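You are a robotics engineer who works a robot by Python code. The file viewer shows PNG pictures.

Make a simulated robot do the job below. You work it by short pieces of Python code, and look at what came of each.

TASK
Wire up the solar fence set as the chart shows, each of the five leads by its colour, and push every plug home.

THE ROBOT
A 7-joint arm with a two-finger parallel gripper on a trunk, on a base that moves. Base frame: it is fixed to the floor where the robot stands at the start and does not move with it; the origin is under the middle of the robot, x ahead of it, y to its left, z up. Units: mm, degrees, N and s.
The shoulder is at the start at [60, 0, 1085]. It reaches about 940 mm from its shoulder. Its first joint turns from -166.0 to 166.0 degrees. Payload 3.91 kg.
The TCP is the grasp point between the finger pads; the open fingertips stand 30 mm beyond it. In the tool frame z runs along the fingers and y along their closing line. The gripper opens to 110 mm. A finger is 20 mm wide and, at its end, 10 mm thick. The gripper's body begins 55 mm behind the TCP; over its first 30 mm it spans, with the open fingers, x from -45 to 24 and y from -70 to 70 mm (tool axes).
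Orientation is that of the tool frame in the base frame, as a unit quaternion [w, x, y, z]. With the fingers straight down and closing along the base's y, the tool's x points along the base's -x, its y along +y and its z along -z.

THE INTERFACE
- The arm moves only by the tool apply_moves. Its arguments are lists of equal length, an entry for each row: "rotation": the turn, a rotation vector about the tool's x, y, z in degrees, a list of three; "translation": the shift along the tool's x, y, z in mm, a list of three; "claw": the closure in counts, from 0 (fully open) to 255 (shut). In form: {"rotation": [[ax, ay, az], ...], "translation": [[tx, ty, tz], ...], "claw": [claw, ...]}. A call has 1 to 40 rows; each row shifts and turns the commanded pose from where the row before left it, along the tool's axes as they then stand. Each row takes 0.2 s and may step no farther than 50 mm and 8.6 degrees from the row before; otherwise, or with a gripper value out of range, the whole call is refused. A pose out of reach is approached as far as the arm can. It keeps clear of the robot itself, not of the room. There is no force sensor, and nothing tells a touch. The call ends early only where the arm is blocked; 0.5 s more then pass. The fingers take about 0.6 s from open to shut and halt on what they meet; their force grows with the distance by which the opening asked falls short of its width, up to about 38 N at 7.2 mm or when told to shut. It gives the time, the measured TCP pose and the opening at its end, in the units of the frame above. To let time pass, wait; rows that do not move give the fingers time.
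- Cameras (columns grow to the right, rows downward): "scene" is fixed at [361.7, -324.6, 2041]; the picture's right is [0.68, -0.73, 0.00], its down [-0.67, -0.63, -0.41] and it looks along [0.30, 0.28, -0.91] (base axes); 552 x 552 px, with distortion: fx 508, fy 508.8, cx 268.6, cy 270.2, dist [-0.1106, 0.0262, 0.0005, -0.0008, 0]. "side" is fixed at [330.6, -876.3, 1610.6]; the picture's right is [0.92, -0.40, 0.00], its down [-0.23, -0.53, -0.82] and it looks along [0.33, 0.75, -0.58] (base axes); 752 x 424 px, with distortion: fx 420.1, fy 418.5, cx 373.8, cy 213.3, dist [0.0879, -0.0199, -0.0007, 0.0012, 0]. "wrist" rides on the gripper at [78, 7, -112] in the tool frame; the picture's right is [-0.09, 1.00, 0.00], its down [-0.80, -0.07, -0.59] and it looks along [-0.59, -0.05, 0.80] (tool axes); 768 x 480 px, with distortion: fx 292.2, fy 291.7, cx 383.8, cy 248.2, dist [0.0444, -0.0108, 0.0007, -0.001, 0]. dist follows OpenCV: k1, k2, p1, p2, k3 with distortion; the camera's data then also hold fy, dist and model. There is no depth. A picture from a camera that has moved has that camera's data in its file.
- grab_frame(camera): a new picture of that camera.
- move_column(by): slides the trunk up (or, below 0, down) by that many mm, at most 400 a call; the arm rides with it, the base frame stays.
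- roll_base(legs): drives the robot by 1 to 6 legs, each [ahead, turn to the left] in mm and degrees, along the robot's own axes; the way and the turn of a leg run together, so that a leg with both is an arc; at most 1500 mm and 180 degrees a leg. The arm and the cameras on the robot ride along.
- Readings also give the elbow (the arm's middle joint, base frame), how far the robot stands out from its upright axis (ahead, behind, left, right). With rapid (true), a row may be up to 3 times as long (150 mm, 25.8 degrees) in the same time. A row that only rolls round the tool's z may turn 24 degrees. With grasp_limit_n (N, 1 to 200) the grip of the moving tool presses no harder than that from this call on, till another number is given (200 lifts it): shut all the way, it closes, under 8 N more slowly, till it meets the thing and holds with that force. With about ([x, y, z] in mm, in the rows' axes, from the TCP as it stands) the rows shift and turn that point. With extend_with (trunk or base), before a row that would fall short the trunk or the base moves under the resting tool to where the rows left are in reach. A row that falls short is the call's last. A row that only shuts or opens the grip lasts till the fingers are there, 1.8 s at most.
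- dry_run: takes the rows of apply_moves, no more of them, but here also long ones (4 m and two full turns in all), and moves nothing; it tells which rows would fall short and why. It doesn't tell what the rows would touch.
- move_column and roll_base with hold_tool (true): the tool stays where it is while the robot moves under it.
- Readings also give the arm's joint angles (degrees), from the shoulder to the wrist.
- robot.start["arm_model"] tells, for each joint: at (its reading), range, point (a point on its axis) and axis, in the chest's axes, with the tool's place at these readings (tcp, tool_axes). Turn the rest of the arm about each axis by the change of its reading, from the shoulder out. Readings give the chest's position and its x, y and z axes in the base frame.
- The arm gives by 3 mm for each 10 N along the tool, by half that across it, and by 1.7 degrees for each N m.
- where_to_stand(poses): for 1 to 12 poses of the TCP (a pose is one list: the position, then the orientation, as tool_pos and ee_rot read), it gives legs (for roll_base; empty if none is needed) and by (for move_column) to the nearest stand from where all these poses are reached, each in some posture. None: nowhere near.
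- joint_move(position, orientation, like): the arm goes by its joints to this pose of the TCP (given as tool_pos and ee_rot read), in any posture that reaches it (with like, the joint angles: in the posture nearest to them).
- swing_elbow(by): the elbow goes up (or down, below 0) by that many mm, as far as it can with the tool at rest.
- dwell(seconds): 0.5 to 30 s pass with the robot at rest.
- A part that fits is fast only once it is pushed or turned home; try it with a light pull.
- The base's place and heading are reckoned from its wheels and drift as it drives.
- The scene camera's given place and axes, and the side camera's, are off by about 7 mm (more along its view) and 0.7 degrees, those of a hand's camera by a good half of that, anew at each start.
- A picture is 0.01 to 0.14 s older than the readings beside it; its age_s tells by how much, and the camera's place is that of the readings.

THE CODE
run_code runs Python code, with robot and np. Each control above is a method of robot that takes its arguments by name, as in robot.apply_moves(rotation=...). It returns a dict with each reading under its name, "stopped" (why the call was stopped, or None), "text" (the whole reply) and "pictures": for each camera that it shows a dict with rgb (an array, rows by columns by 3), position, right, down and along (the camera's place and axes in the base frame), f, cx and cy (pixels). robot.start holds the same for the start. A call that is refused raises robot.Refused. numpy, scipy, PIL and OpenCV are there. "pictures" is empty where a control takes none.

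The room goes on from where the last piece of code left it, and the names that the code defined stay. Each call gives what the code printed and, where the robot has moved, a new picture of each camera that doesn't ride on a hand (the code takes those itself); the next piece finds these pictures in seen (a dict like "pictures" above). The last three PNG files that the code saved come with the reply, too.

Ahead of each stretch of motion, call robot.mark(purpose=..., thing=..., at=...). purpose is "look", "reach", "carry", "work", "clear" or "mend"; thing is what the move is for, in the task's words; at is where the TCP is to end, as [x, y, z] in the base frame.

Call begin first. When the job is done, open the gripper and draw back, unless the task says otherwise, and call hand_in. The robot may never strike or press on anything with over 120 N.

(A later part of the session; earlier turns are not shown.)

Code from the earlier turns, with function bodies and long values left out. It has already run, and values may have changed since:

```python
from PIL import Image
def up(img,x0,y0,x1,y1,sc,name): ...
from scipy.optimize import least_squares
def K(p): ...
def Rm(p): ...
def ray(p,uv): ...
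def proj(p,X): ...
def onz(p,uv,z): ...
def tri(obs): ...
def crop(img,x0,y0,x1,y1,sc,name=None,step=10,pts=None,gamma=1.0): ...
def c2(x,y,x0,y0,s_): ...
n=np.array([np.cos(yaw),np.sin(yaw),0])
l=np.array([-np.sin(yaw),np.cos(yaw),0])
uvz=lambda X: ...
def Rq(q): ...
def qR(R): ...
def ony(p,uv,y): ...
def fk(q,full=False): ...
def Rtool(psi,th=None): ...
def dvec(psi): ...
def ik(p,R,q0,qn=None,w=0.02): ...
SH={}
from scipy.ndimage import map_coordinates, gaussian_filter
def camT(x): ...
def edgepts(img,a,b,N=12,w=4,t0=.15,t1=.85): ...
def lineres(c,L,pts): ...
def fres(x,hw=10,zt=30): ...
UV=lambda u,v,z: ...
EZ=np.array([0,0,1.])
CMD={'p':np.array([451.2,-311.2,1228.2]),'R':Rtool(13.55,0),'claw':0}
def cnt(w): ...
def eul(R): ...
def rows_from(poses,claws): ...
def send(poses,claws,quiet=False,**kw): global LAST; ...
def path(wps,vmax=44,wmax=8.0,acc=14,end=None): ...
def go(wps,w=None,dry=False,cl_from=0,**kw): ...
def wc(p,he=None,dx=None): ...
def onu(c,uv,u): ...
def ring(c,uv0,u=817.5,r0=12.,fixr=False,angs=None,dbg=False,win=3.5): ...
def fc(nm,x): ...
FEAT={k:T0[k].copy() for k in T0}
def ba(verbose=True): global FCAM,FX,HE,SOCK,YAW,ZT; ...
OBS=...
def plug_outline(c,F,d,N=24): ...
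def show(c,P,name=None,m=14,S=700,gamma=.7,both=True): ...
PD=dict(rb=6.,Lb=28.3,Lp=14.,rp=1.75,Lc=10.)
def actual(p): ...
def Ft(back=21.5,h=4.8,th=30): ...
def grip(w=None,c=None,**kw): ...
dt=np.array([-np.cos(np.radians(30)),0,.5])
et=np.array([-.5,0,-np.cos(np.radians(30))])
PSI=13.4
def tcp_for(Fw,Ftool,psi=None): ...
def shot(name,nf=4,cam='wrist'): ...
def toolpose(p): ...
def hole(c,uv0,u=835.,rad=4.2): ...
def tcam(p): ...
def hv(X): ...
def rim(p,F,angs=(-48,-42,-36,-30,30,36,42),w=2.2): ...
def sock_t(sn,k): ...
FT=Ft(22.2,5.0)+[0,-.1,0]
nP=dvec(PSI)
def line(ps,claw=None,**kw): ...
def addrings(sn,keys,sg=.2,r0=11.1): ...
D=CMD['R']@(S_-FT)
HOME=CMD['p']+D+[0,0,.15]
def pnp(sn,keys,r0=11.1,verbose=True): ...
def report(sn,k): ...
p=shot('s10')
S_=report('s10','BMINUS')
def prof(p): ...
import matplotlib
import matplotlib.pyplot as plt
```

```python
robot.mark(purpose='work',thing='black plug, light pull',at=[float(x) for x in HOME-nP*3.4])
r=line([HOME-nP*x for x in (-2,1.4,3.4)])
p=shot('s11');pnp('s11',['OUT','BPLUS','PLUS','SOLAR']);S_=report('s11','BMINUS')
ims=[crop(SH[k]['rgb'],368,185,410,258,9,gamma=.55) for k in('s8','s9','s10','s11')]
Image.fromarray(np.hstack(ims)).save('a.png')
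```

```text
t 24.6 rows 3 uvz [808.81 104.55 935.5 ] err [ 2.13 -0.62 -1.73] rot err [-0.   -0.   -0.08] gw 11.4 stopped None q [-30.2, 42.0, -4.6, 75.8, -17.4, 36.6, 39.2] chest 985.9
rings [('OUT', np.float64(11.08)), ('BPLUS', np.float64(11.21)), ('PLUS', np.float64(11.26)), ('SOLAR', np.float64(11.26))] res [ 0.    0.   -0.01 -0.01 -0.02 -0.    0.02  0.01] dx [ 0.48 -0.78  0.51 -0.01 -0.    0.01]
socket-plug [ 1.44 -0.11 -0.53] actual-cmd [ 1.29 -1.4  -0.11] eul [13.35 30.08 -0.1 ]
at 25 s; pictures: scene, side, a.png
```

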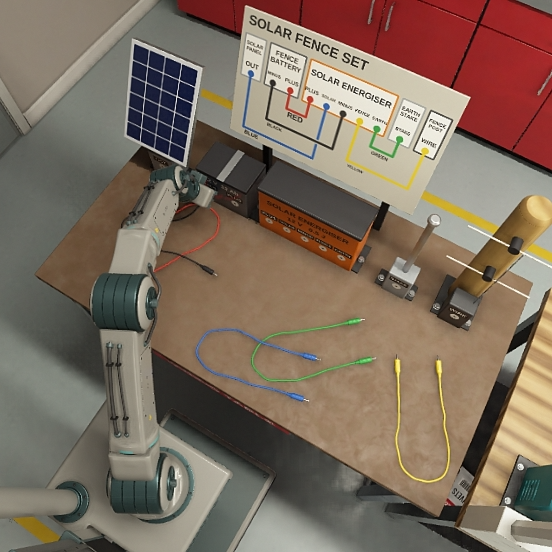

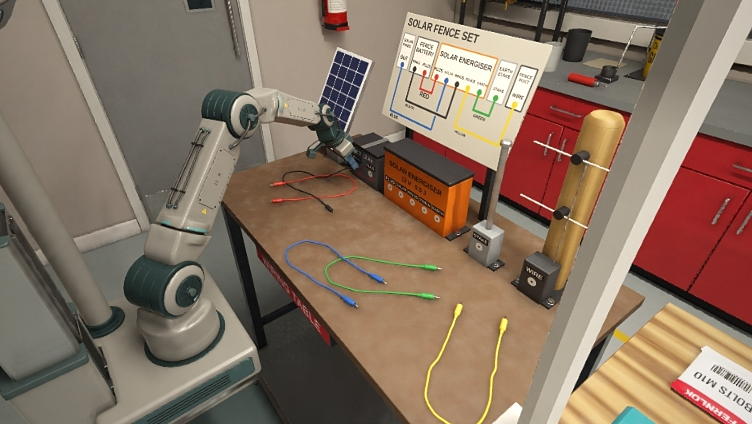

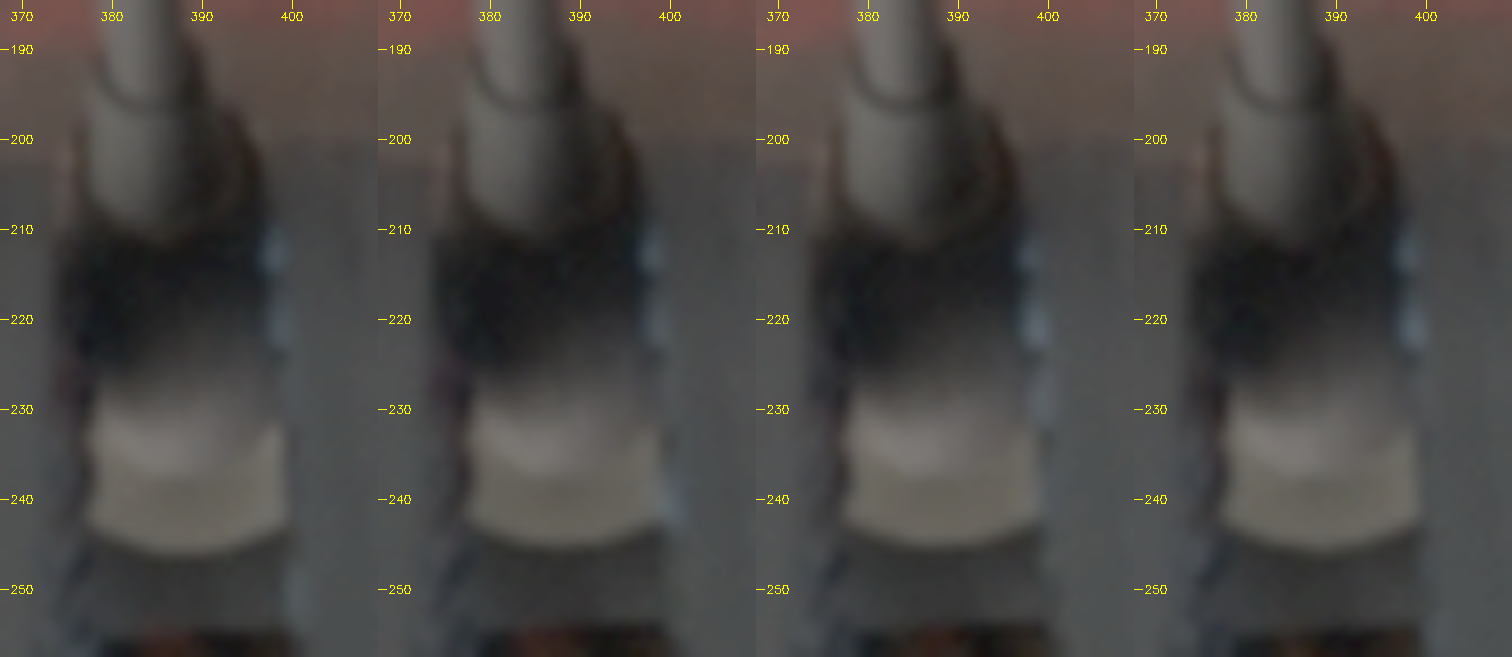

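```python
def mk(purpose,thing,at): robot.mark(purpose=purpose,thing=thing,at=[float(x) for x in at])
WOPEN=32
def release(thing):
    mk('clear',thing,CMD['p']);return grip(w=WOPEN,quiet=True)
def pregrasp(F,psi,H=55): return F*[1,1,0]+(ZT+H)*EZ-Rtool(psi)@Ft()-4*dvec(psi)
release('black plug in battery MINUS')
psi=-75;F=FEAT['blkB_tip']-14*dvec(psi)
pg=pregrasp(F,psi)
wp=[(CMD['p']+35*EZ-14*nP,PSI,30),(UV(725,62,978),-25,30),(pg,psi,30)]
mk('reach','black lead, second plug',pg)
r=go(wp,end=9)
p=shot('s12');c=wc(p)
show(c,plug_outline(c,F,dvec(psi)),'a.png',m=25)
crop(p['rgb'],0,0,768,480,2,'b.png',step=50);
```

```text
t 28.9 rows 16 uvz [655.41  16.27 945.7 ] err [ 0.51  0.03 -0.38] rot err [-0.15  0.19 -0.24] gw 32.5 stopped None q [-51.4, 39.2, -31.3, 85.7, -8.7, 72.1, 116.3] chest 985.9
at 29 s; pictures: scene, side, a.png, b.png
```

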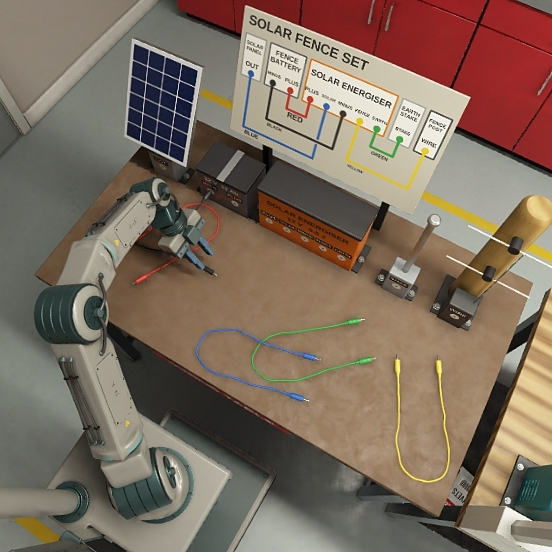

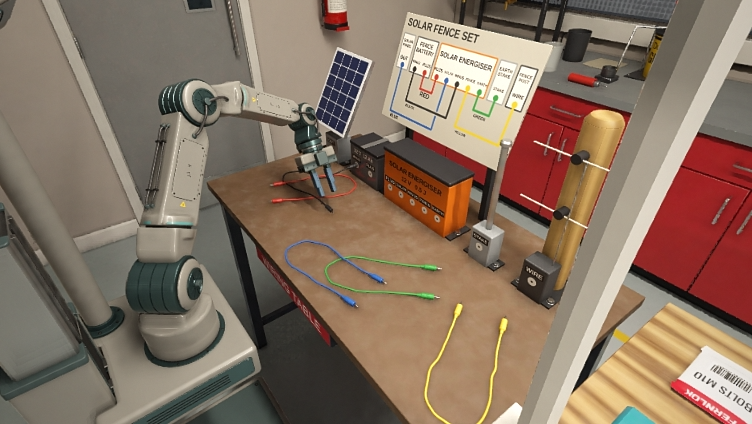

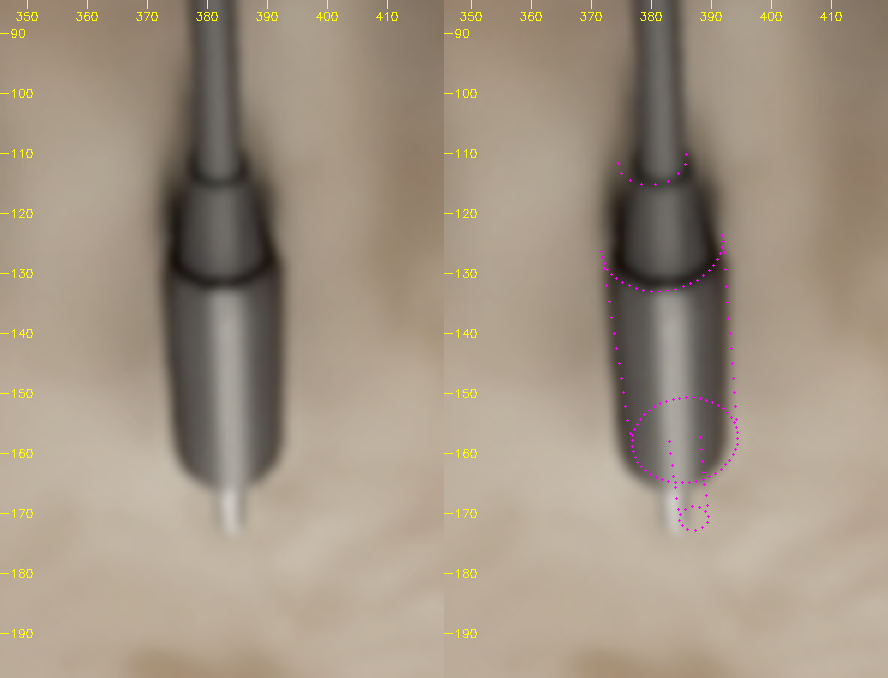

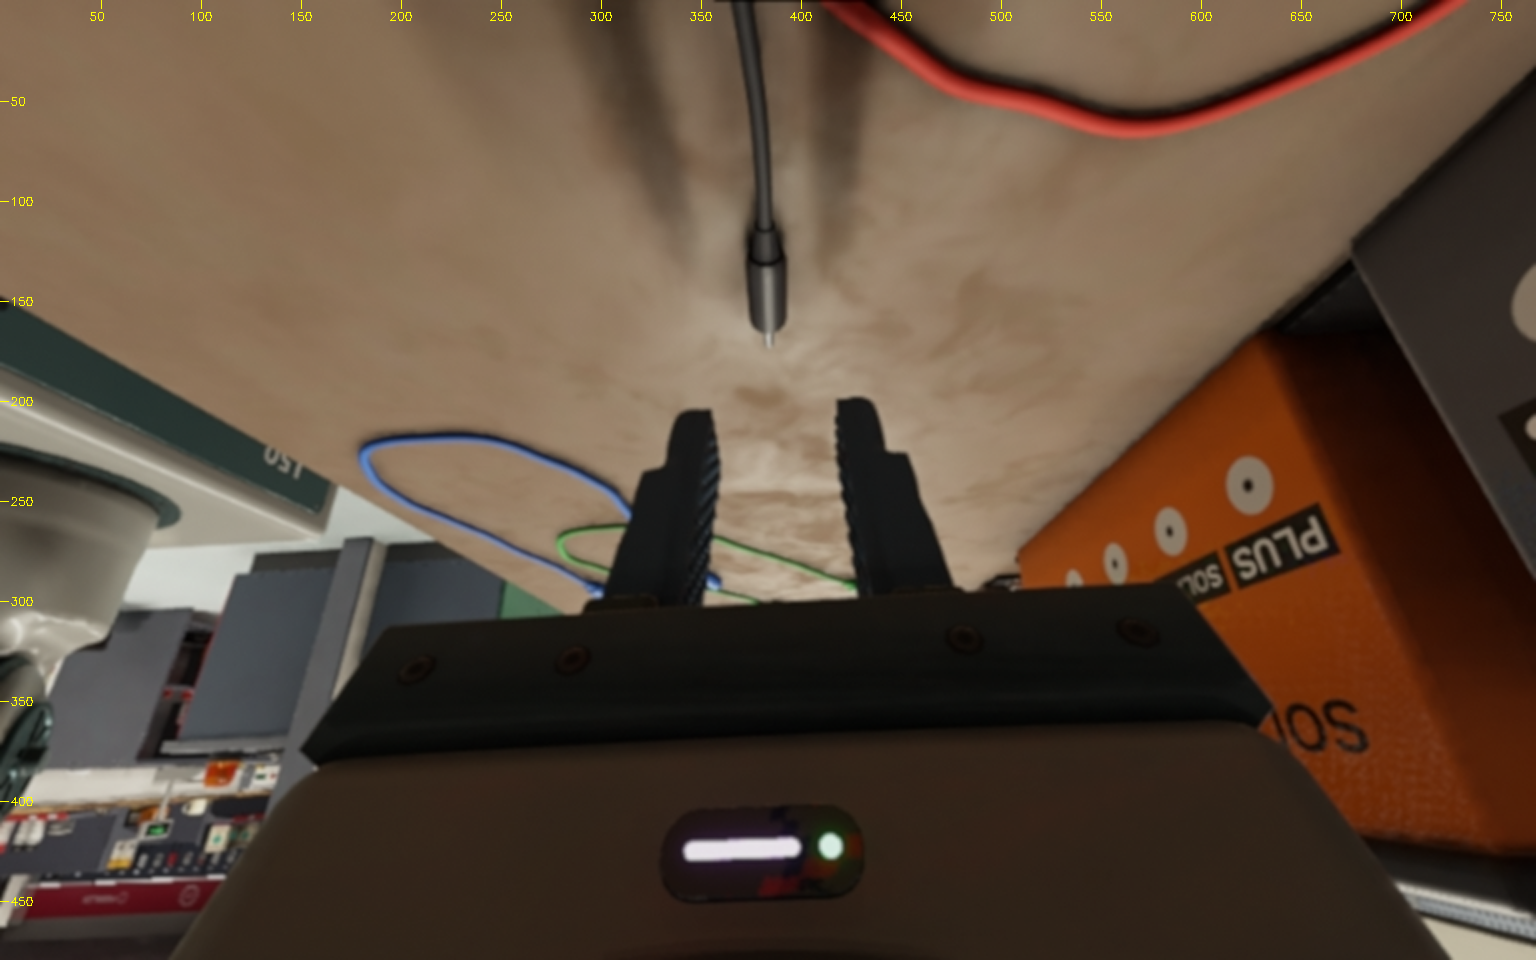

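```python
addrings('s12',['PLUS','SOLAR','MINUS'],sg=.3)
OBS.append(('s12','blkB_tip',np.array([384.0,173.3]),.7))
ba()
ZG=891.8
def locate(sn,front,cone,tip=None):
    c=wc(SH[sn]);a=onz(c,front,ZT+6)-6*EZ;b=onz(c,cone,ZT+3)
    d=(a if tip is None else onz(c,tip,ZT+.7))-b;psi=np.degrees(np.arctan2(d[1],d[0]))
    show(c,plug_outline(c,a,dvec(psi)),'a.png',m=20)
    print('face',uvz(a),'psi',round(psi,1),'len',np.linalg.norm((a-b)[:2]).round(1));return a,psi
def pick(sn,F,psi,thing,back=21.0):
    t,R=actual(SH[sn]);off=(t-CMD['p'])*[1,1,0]
    psi=psi+360*np.round((CMD['psi']-psi)/360)
    tgt=F-Rtool(psi)@Ft(back)-off;tgt[2]=ZG
    mk('reach',thing,tgt)
    poses,ps=path([(tgt+[0,0,18]-1.5*dvec(psi),psi,30),(tgt,psi,30)],acc=12,end=5)
    r=send(poses+[poses[-1]]*2,[CMD['claw']]*(len(poses)+1)+[255]);CMD['psi']=ps;return r
def inhand(sn,name='b.png',extra=None):
    p=SH[sn];P=plug_outline(tcam(p),FT,dt)
    if extra is not None: P=np.r_[P,[proj(tcam(p),extra)]]
    show(tcam(p),P,name,m=16,S=800,gamma=.6)
F,psi=locate('s12',(383.9,166.2),(381.7,115.3),(384.0,173.3))
r=pick('s12',F,psi,'black lead, second plug')
FT=Ft(22.2,4.7)+[0,-.1,0]
p=shot('s13');inhand('s13');print(rim(p,FT,(-50,-42,-35,-28,28,35,42,50)))
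```

```text
PLUS [623.8  242.27] d [-5.02  1.54] r 11.48 0.05
SOLAR [584.59 265.26] d [-3.89  1.27] r 11.48 0.04
MINUS [557.26 281.47] d [-3.07  1.21] r 11.54 0.04
HE [ 4.27 -0.81  0.85  0.34 -0.1   0.02] +- [0.24 0.28 0.25 0.07 0.1  0.08] hw 9.44
yaw,u,z,zplug [ 13.3  836.65 910.87 865.14] +- [0.12 0.74 0.59 0.75]
{'scene': array([-0.32, -1.13,  2.54,  0.2 , -0.22,  0.47]), 'side': array([ 4.55,  6.63, -3.47, -0.33,  0.18, -0.31])}
OUT [837.87 259.68 910.89]; BMINUS [837.14 102.9  910.8 ]; BPLUS [836.75  26.94 910.89]; PLUS [836.32 -75.9  910.85]; SOLAR [ 836.07 -127.74  910.88]; MINUS [ 835.84 -179.67  910.91]; FENCE [ 835.57 -231.43  910.86]; EARTH [ 835.35 -283.35  910.87]; STAKE [ 834.65 -434.22  910.86]; WIRE [ 833.93 -588.71  910.86]; blkA_tip [756.27 -33.45 865.52]; blkB_tip [655.3  -29.94 864.93]; bluA_tip [ 595.65 -358.18  865.02]; bluB_tip [ 496.09 -379.24  865.34]; grnA_tip [ 739.27 -404.26  865.14]; grnB_tip [ 665.32 -470.65  865.22]; yelA_tip [ 696.7  -509.52  864.95]; yelB_tip [ 743.36 -597.38  865.03]; 
{'s1': [0.33, 0.47, 0.17, -0.02, -0.04, 0.03], 's12': [1.24, 1.59, -0.17, 0.03, -0.0, 0.05], 's2': [-0.91, -0.28, 0.88, -0.0, 0.0, -0.11], 's3': [1.0, 0.87, -0.3, -0.0, -0.02, 0.08], 's6': [-0.9, -1.85, -0.5, 0.06, 0.03, -0.05], 's7': [-0.64, -1.19, 0.03, -0.03, -0.0, -0.0]}
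big res []
face [655.88 -14.5  865.14] psi -78.3 len 39.0
t 30.9 rows 8 uvz [653.83  11.   891.5 ] err [-1.   -0.83 -0.3 ] rot err [-0.3   0.16  0.03] gw 11.7 stopped None q [-50.5, 43.7, -30.8, 87.8, -6.5, 67.3, 119.5] chest 985.9
[-0.27 -0.34 -0.32 -0.29 -0.18 -0.19 -0.22 -0.33]
at 31 s; pictures: scene, side, a.png, b.png
```

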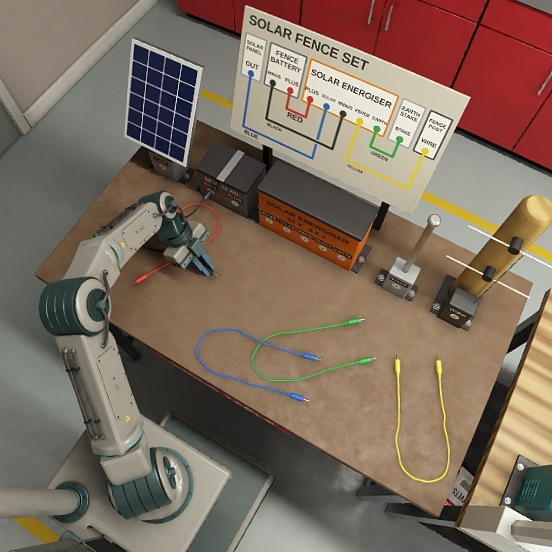

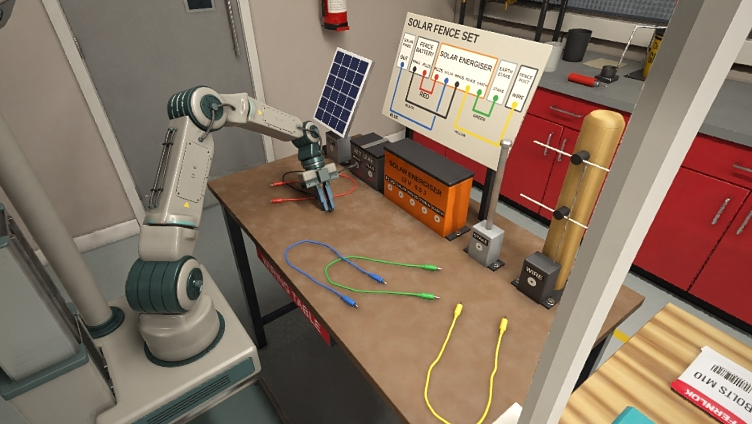

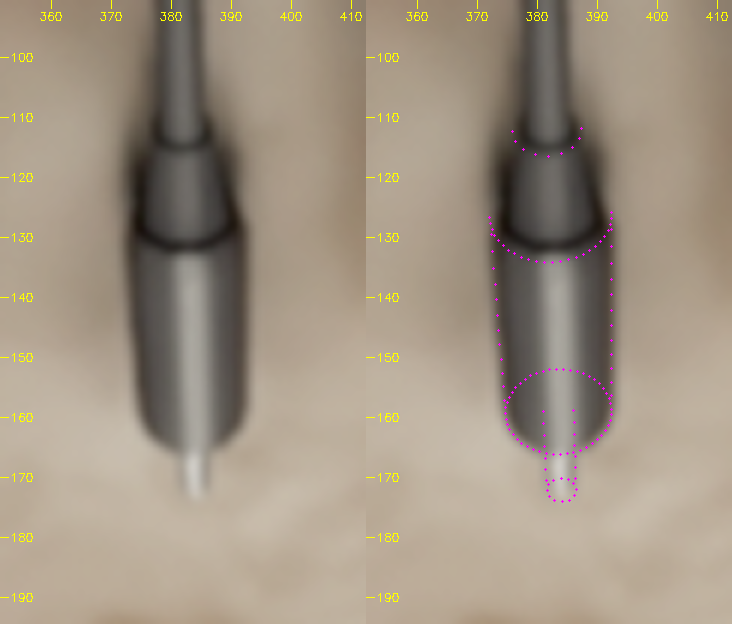

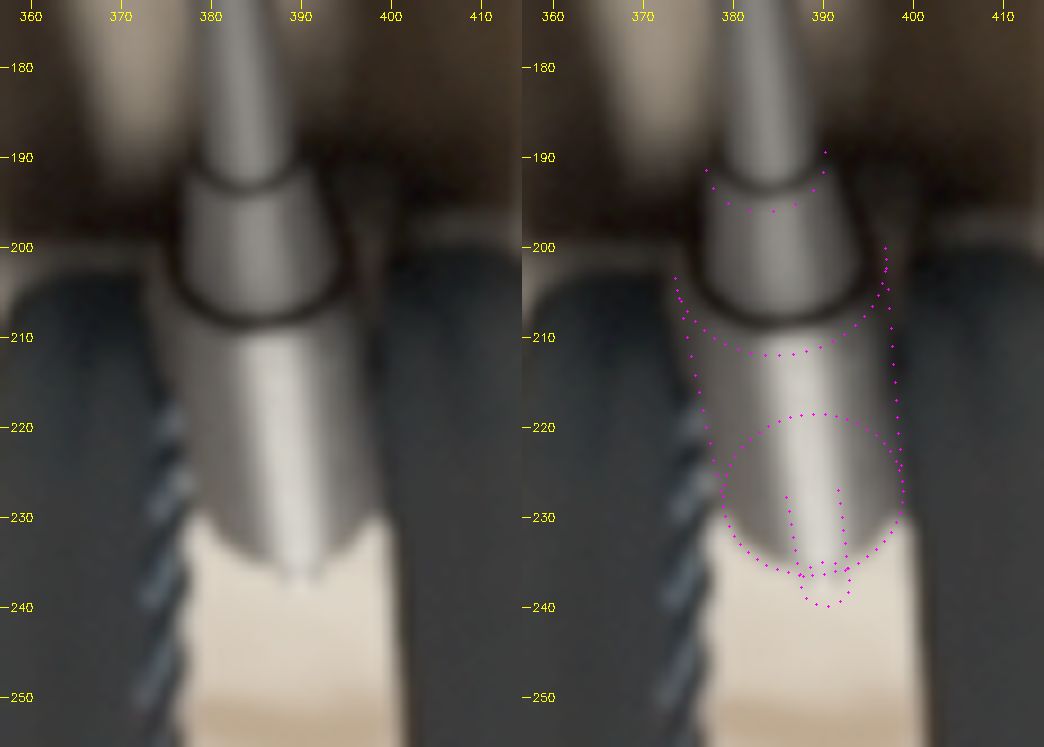

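```python
PD['Lb']=29.5;PD['Lc']=9.5
H0=4.45
def fit_inhand(sn,h=None,angs=(-48,-42,-35,-28,28,35,42,48)):
    h=H0 if h is None else h;b=22.2;y=-.1;an=np.radians(angs)
    for it in range(4):
        F=Ft(b,h)+[0,y,0];o=rim(SH[sn],F,angs)
        q=least_squares(lambda x:x[0]*np.cos(an)+x[1]*np.sin(an)-o,[0,0],loss='cauchy',f_scale=.1)
        c=tcam(SH[sn]);v=F-c['position'];b+=q.x[0]*(v@dt)/(-(v@et));y+=q.x[1]*.5
    y=float(np.clip(y,-.35,.15))
    print('in hand: back',round(b,2),'y',round(y,2),'res',o.round(2));return Ft(b,h)+[0,y,0]
print(hv(fit_inhand('s5')));FT=fit_inhand('s13')
PSI=13.3;nP=dvec(PSI)
OFFW=UV(-.6,-1.2,0)
def preins(k,gap=9): return tcp_for(FEAT[k]-nP*(14+gap),FT)-OFFW
pre=preins('MINUS')
wp=[(CMD['p']+[0,0,30]-12*l,-72,30),(UV(715,-115,945),-22,30),(pre,PSI,30)]
mk('carry','black lead to energiser MINUS',pre)
r=go(wp,end=8)
def aim(sn,k,others,name='b.png'):
    p=shot(sn);ob=pnp(sn,others);c=wc(p)
    uv=proj(c,FEAT[k]);h=hole(c,uv,u=FEAT[k]@n)
    o=ring(c,uv,u=FEAT[k]@n,r0=11.15,fixr=True,win=1.5,angs=np.arange(62,120,4))
    print('pred',uv,'hole',h[0],'arc',None if o is None else o[0])
    S_=report(sn,k);inhand(sn,name,S_);return S_,ob,h[0]
S_,ob,hh=aim('s14','MINUS',['BPLUS','PLUS','SOLAR','FENCE','EARTH','STAKE'])
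crop(SH['s14']['rgb'],0,0,768,480,2,'c.png',step=50);
```

```text
in hand: back 24.3 y -0.12 res [-0.01 -0.04  0.03  0.16  0.06 -0.03 -0.06  1.69]
[24.3  -0.12  4.45]
in hand: back 22.01 y -0.04 res [-0.   -0.06 -0.02  0.03  0.07  0.04 -0.04 -0.17]
t 34.5 rows 16 uvz [ 785.77 -178.86  936.7 ] err [ 0.67 -0.67 -0.74] rot err [-0.14 -0.21 -0.01] gw 11.7 stopped None q [6.5, 29.5, 8.2, 98.5, -10.4, 22.3, 8.3] chest 985.9
rings [('BPLUS', np.float64(11.1)), ('PLUS', np.float64(11.21)), ('SOLAR', np.float64(11.23)), ('FENCE', np.float64(11.25)), ('EARTH', np.float64(11.26)), ('STAKE', np.float64(11.14))] res [ 0.05 -0.06 -0.14 -0.01 -0.03  0.07  0.09 -0.04  0.12  0.01 -0.09  0.03] dx [-0.99 -1.51  0.15 -0.15 -0.03 -0.06]
pred [392.19 242.87] hole [392.42 242.64] arc [392.12 243.05]
socket-plug [23.33  0.7   0.02] actual-cmd [-1.07 -1.79 -0.29] eul [13.26 30.3  -0.16]
at 34 s; pictures: scene, side, b.png, c.png
```

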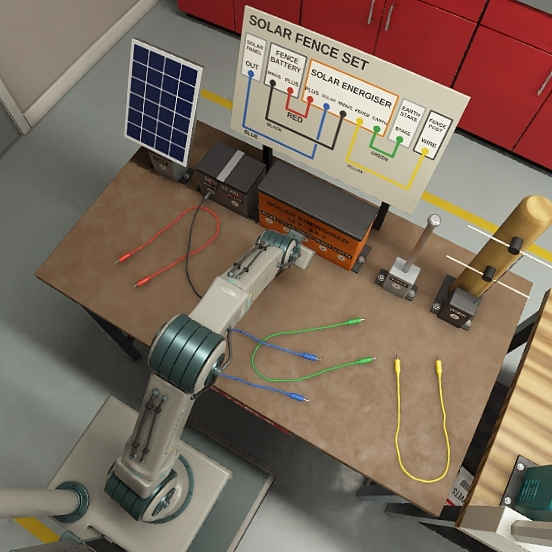

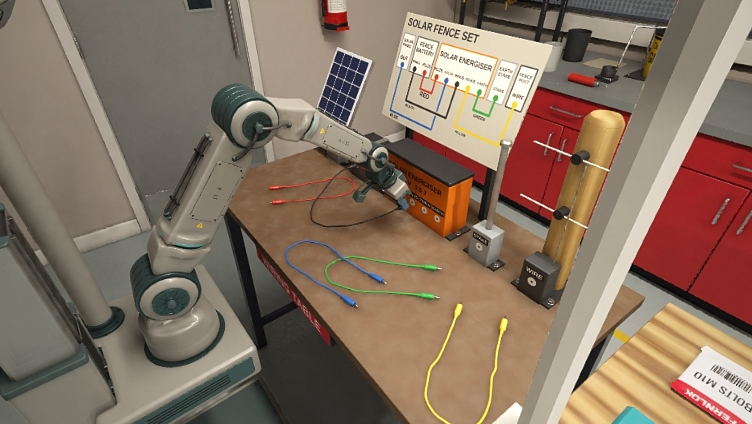

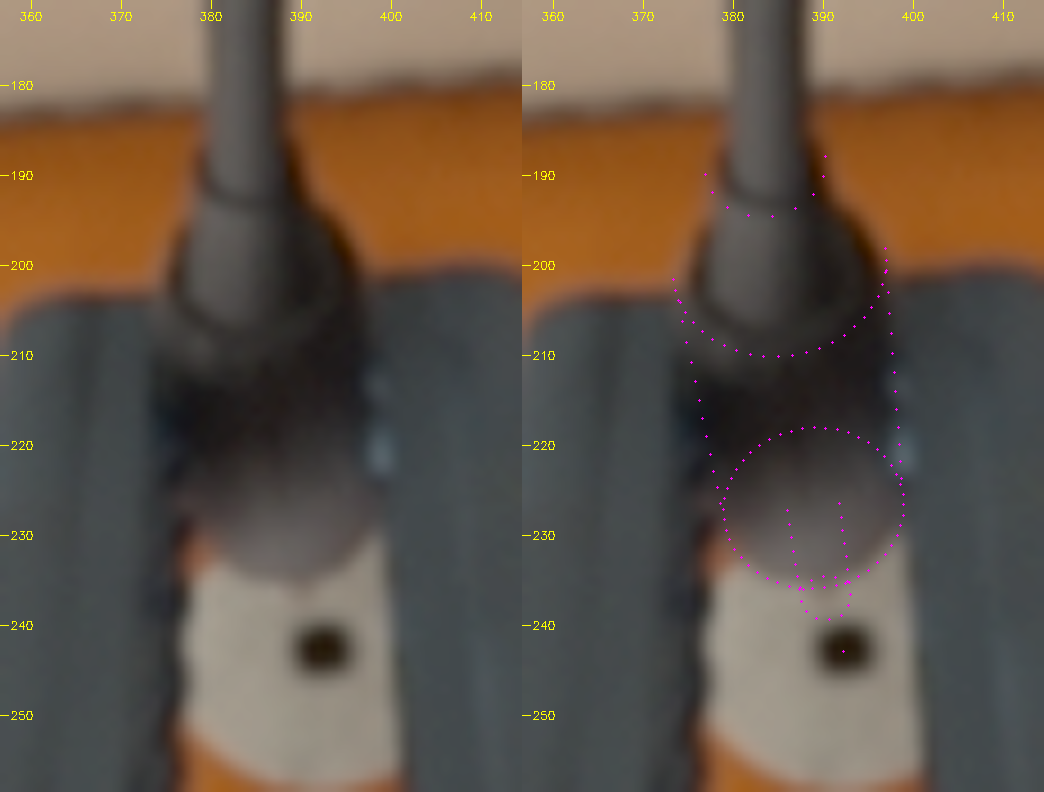

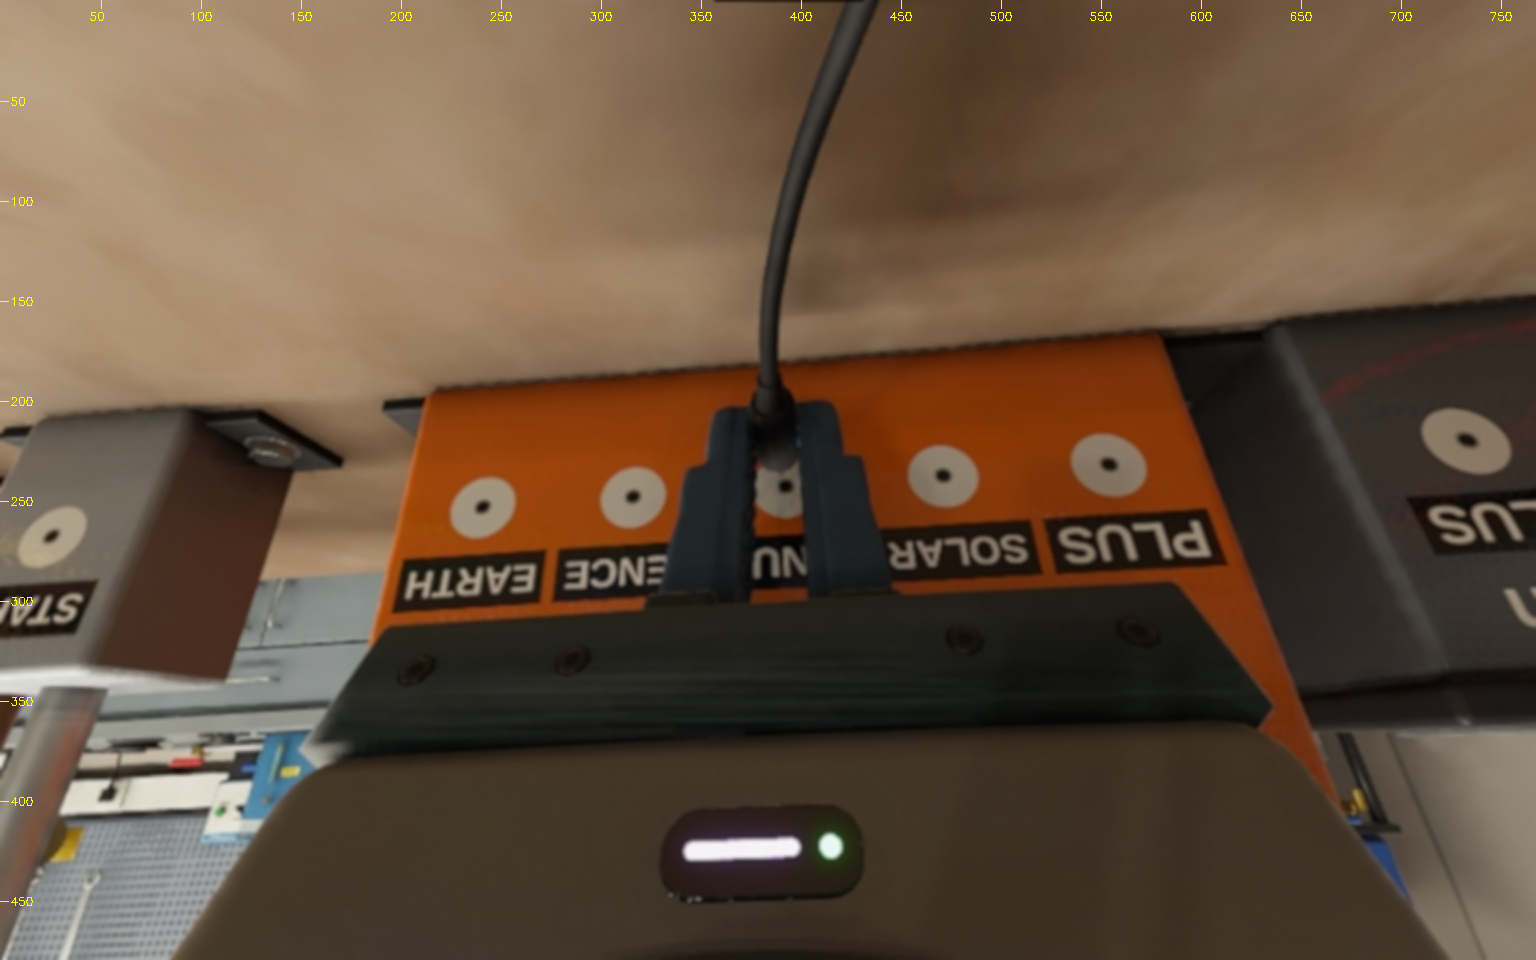

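```python
def insert(S_,thing,over=7.5):
    global HOME
    D=CMD['R']@(S_-FT);HOME=CMD['p']+D;g=D@nP
    mk('work',thing+', push home',HOME)
    xs=[x for x in (20,16.5) if x<g-2.5]+[13.5,10,5.5,1,-3.5,-over]
    return line([HOME-nP*x for x in xs])
def check(sn,k,others,name='a.png'):
    p=shot(sn);pnp(sn,others);S_=report(sn,k);inhand(sn,name,S_);return (hv(S_)-hv(FT))
oth=['BPLUS','PLUS','SOLAR','FENCE','EARTH','STAKE']
OBS+=[('s14',k,uv,.2) for k,uv,_ in ob]+[('s14','MINUS',hh,.3)]
r=insert(S_,'black plug in energiser MINUS')
g=check('s15','MINUS',oth)
```

```text
t 36.4 rows 8 uvz [ 809.49 -178.62  937.1 ] err [-6.44 -0.99 -0.36] rot err [-0.18  1.   -0.19] gw 11.7 stopped None q [6.1, 33.3, 8.3, 91.7, -10.2, 26.6, 7.9] chest 985.6
rings [('PLUS', np.float64(11.18)), ('SOLAR', np.float64(11.25)), ('FENCE', np.float64(11.24)), ('EARTH', np.float64(11.22))] res [-0.05 -0.02  0.06  0.04  0.09 -0.01 -0.11 -0.02] dx [-3.77 -1.77  0.68 -0.01  0.   -0.06]
socket-plug [-0.68 -0.29  0.26] actual-cmd [-7.37 -1.5   0.11] eul [13.25 29.17 -0.12]
at 36 s; pictures: scene, side, a.png
```

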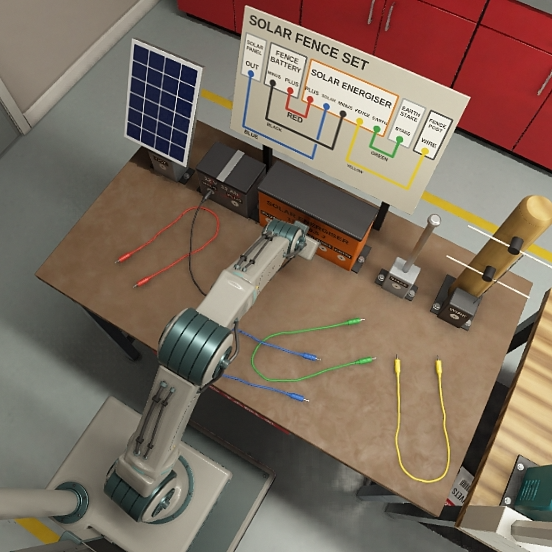

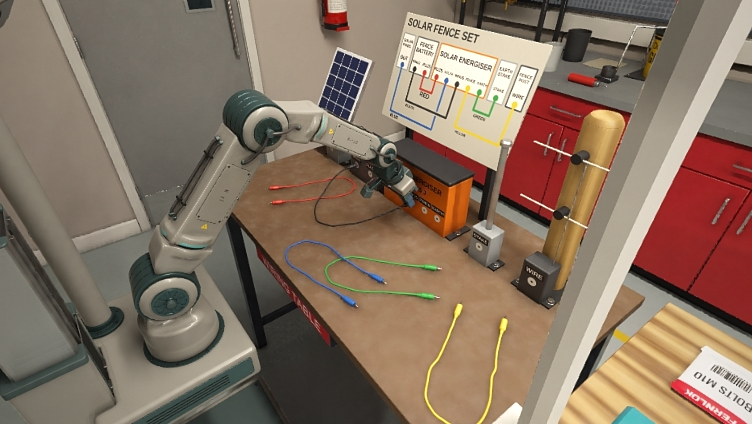

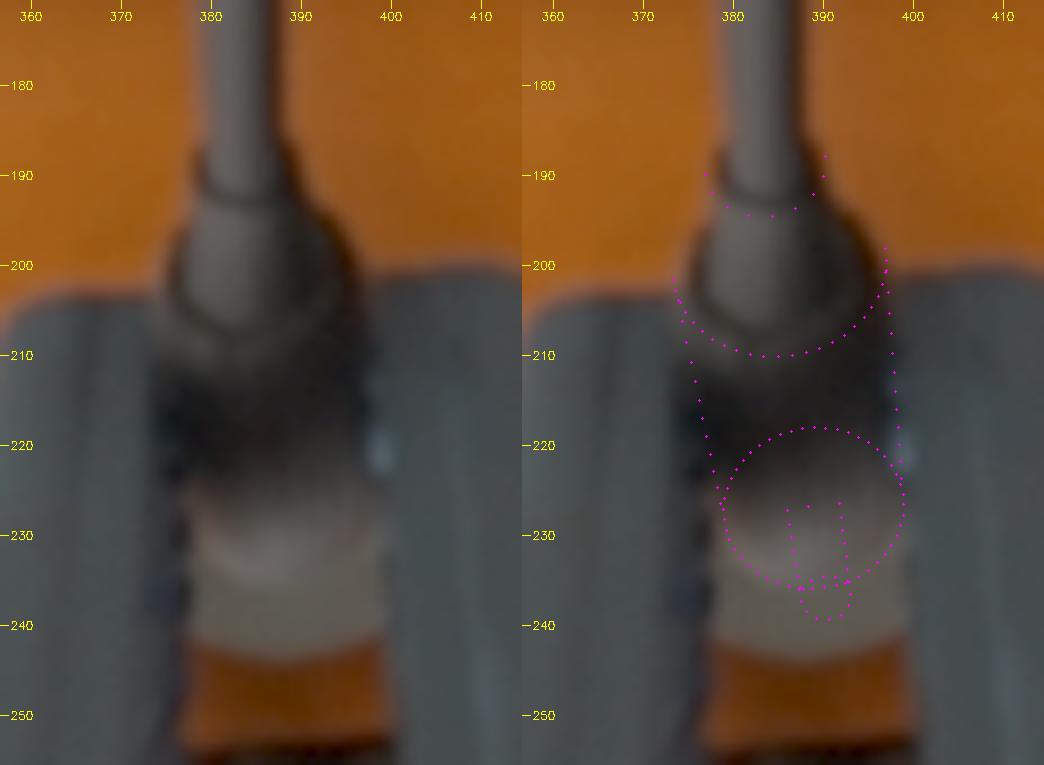

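```python
def pull(sn,k,others,g,thing):
    stop=HOME-nP*g[0];mk('work',thing+', light pull',stop-2*nP)
    line([stop+2*nP,stop-2*nP]);g2=check(sn,k,others,'a.png');print('moved out by',round(g2[0]-g[0],2));return g2
g2=pull('s16','MINUS',oth,g,'black plug in energiser MINUS')
ba(False)
def fshot(nm):
    ps=[robot.grab_frame(camera=nm)['pictures'][nm] for _ in range(4)]
    c=dict(FCAM[nm]);c['rgb']=np.mean([q['rgb'].astype(float) for q in ps],0).round().astype(np.uint8);return c
cs=fshot('scene');crop(cs['rgb'],100,180,260,320,7,'b.png');
```

```text
t 37.1 rows 2 uvz [ 810.19 -178.27  935.2 ] err [ 3.08 -0.69 -2.26] rot err [-0.09 -0.33 -0.24] gw 11.7 stopped None q [5.9, 32.4, 7.9, 93.5, -10.5, 24.2, 8.4] chest 985.5
rings [('PLUS', np.float64(11.18)), ('SOLAR', np.float64(11.23)), ('FENCE', np.float64(11.24)), ('EARTH', np.float64(11.21))] res [-0.07 -0.03  0.06  0.02  0.1   0.   -0.1   0.  ] dx [-0.41 -1.17 -0.04 -0.04 -0.01 -0.05]
socket-plug [-0.67 -0.28  0.44] actual-cmd [ 0.8  -1.51 -0.74] eul [13.19 30.56 -0.16]
moved out by 0.01
at 37 s; pictures: scene, side, a.png, b.png
```

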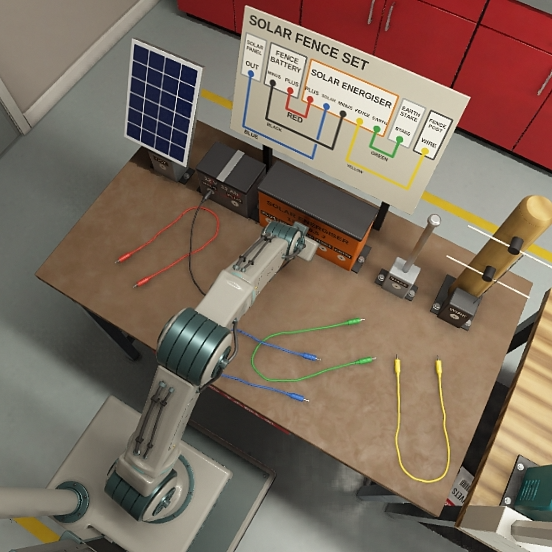

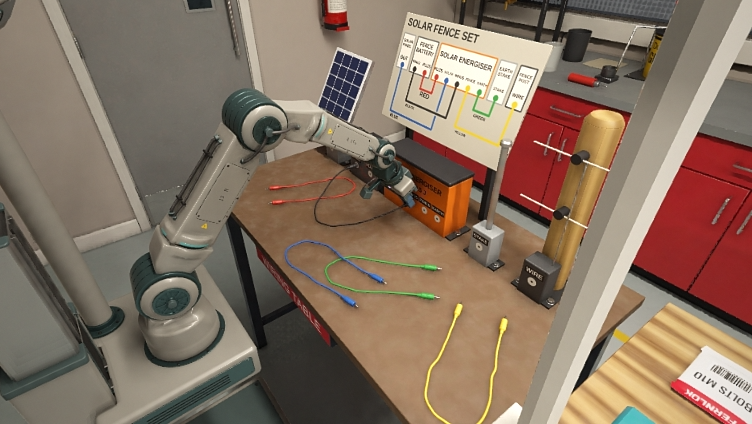

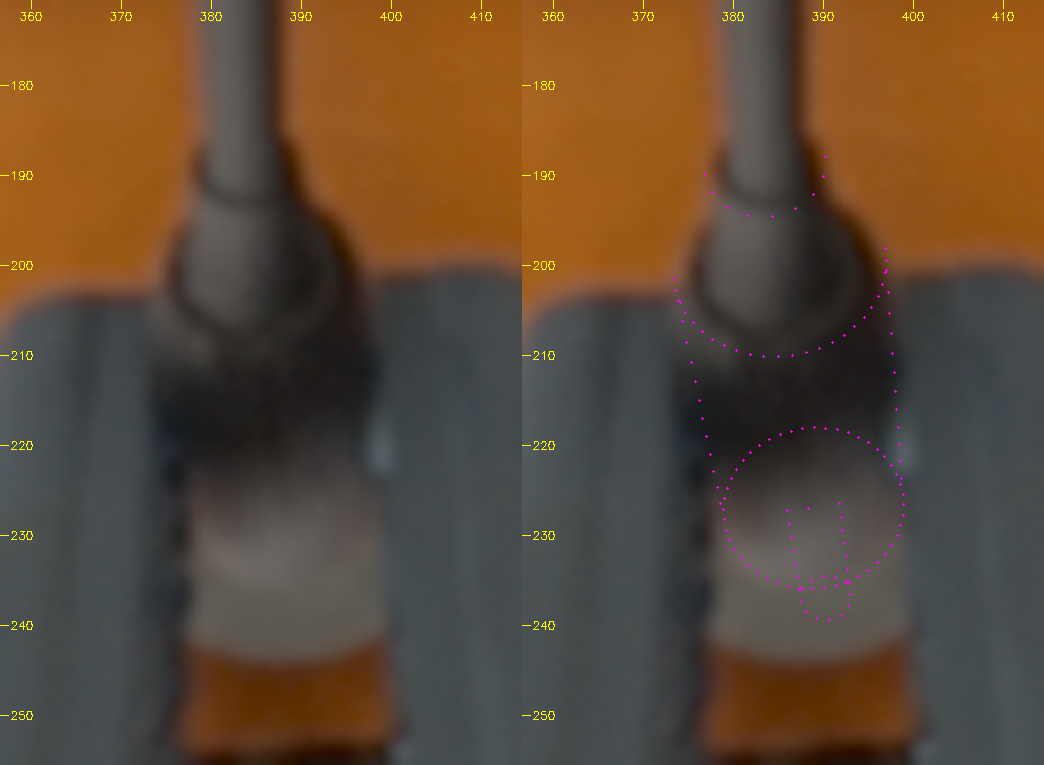

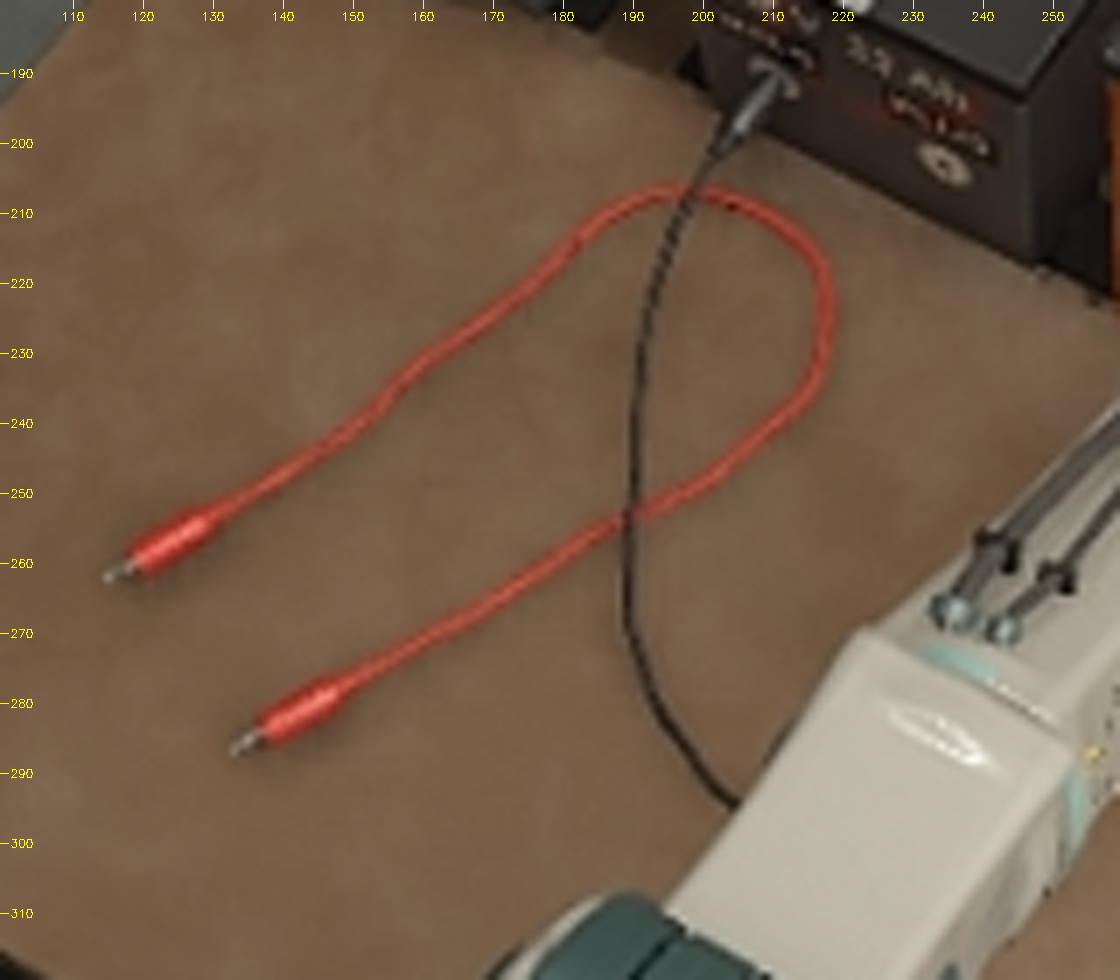

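```python
def locate_s(c,front,rear,x0,y0,s_):
    A=onz(c,c2(*front,x0,y0,s_),ZT);B=onz(c,c2(*rear,x0,y0,s_),ZT);d=A-B;psi=np.degrees(np.arctan2(d[1],d[0]))
    print(uvz(A),round(psi,1),np.linalg.norm(d).round(1));return A,psi
F,psi=locate_s(cs,(133,563),(228,513),100,180,7)
FB,psiB=locate_s(cs,(261,733),(358,683),100,180,7)
pg=pregrasp(F,psi)
wp=[(CMD['p']+38*EZ-16*nP,PSI+2,30),(UV(675,10,1000),80,30),(pg,psi,30)]
go(wp,dry=True)
release('black plug in energiser MINUS')
mk('reach','red lead, first plug',pg)
r=go(wp,end=9)
p=shot('s17');c=wc(p)
show(c,plug_outline(c,F,dvec(psi)),'a.png',m=25)
crop(p['rgb'],0,0,768,480,2,'b.png',step=50);
```

```text
[563.5  215.14 865.14] 165.3 39.2
[532.57 133.16 865.14] 164.1 38.9
23 every row is in reach
t 42.8 rows 24 uvz [591.8  200.65 945.3 ] err [ 0.27  0.61 -1.02] rot err [-0.08  0.34 -0.21] gw 31.8 stopped None q [-1.0, 56.0, 60.6, 74.3, -17.2, 78.6, -97.7] chest 987.5
at 43 s; pictures: scene, side, a.png, b.png
```

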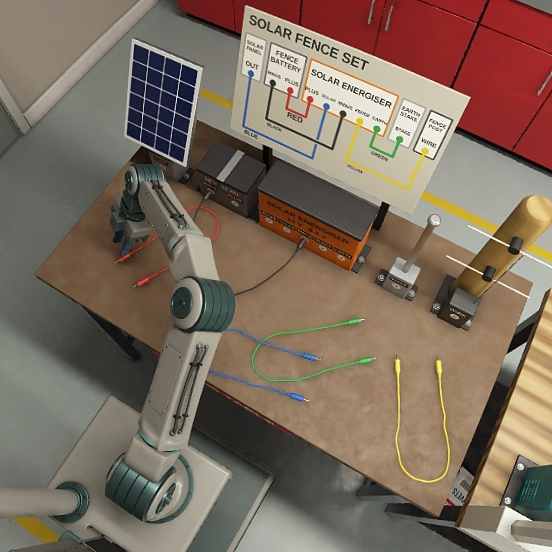

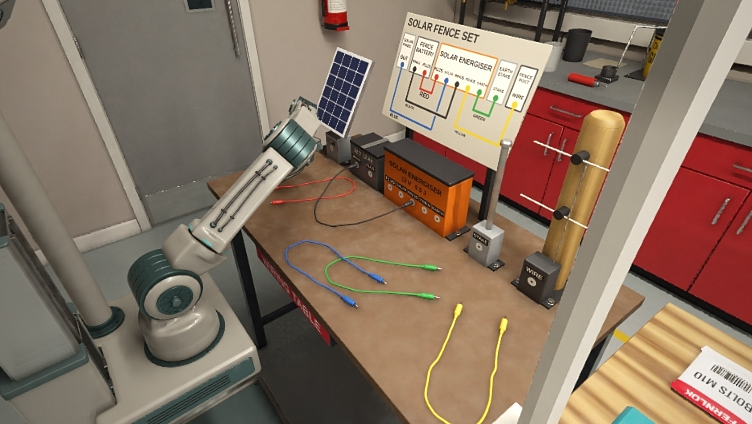

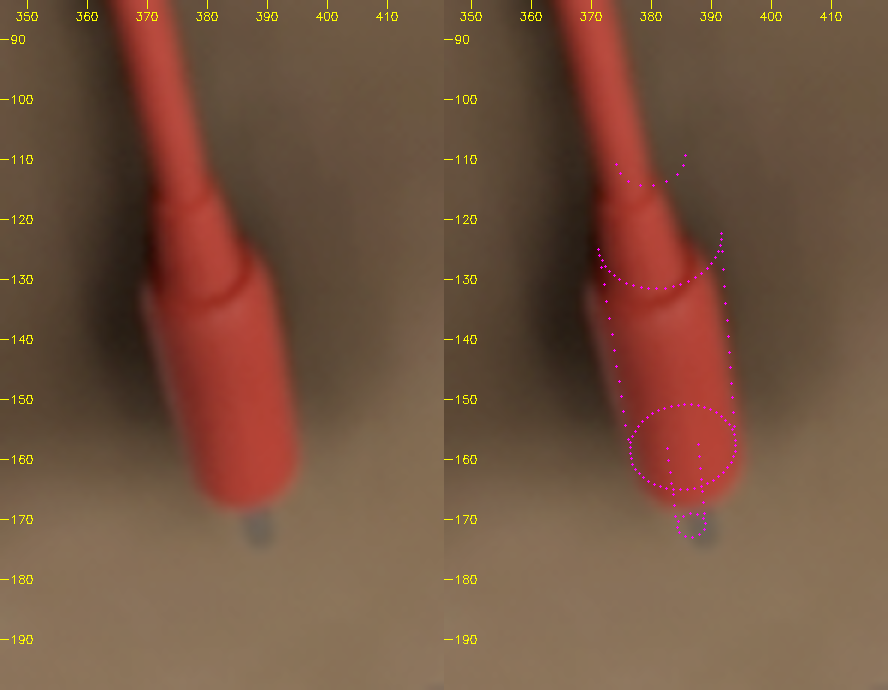

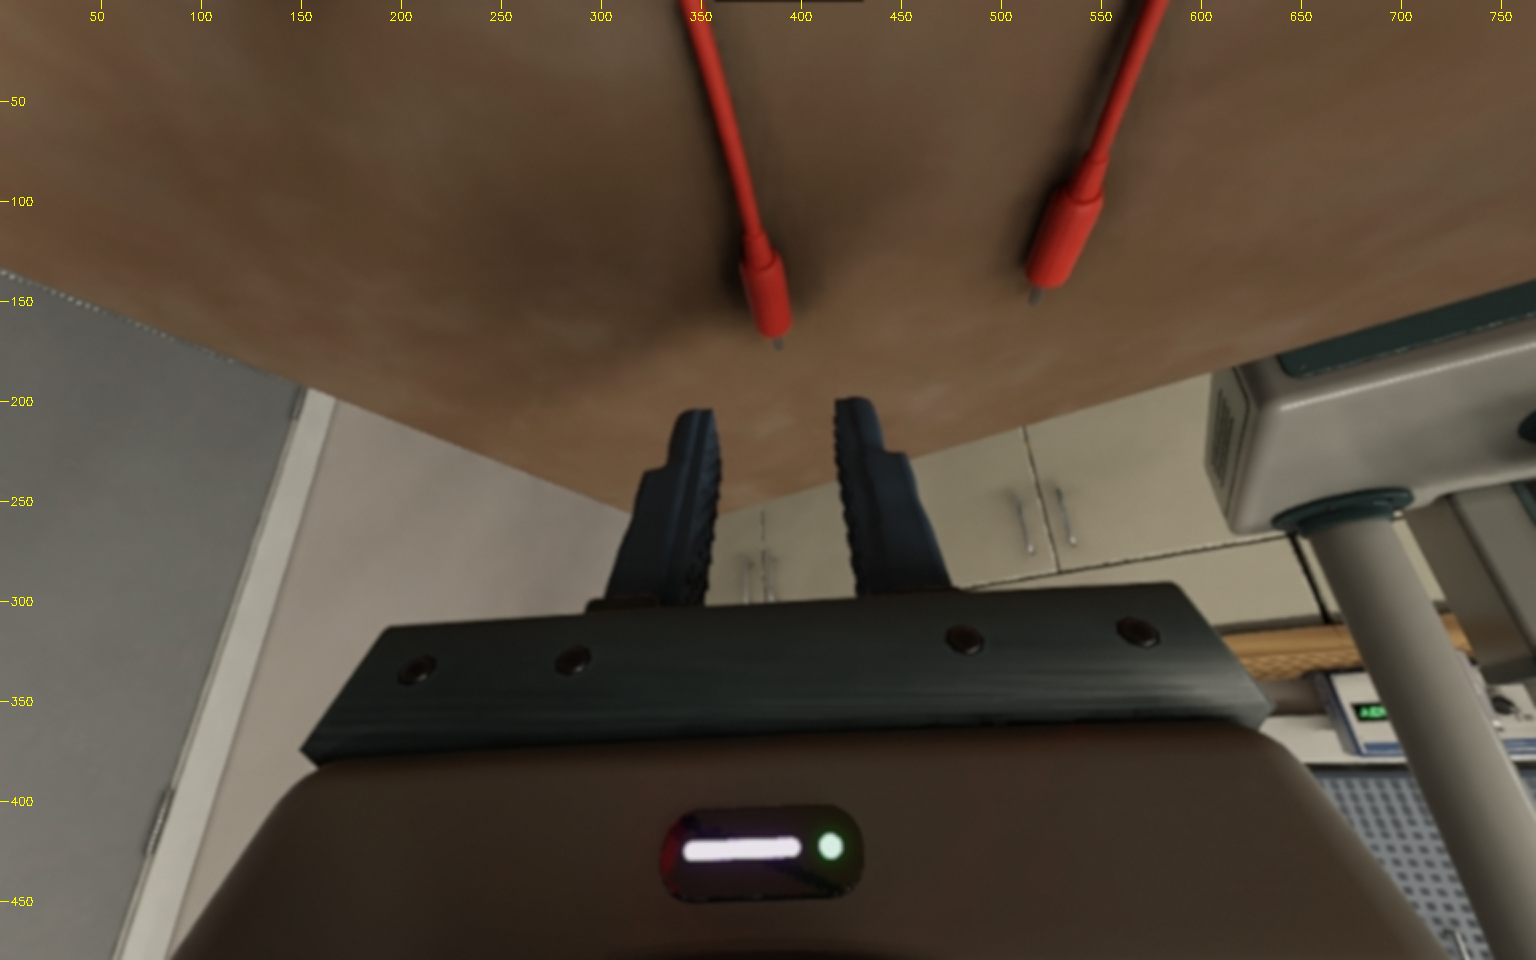

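```python
F,psi=locate('s17',(387.3,168.2),(376.0,118.0),(389.0,175.0))
r=pick('s17',F,psi,'red lead, first plug')
p=shot('s18');FT=fit_inhand('s18');inhand('s18')
```

```text
face [560.17 215.95 865.14] psi 169.4 len 40.2
t 44.8 rows 8 uvz [586.17 203.75 891.1 ] err [ 0.79 -0.89 -0.7 ] rot err [-0.08 -0.18 -0.07] gw 11.2 stopped None q [-2.3, 60.0, 58.7, 76.3, -20.3, 74.9, -101.5] chest 987.5
in hand: back 23.57 y 0.11 res [-0.04 -0.02  0.04 -0.01  0.01 -0.03  1.76  1.39]
at 45 s; pictures: scene, side, a.png, b.png
```

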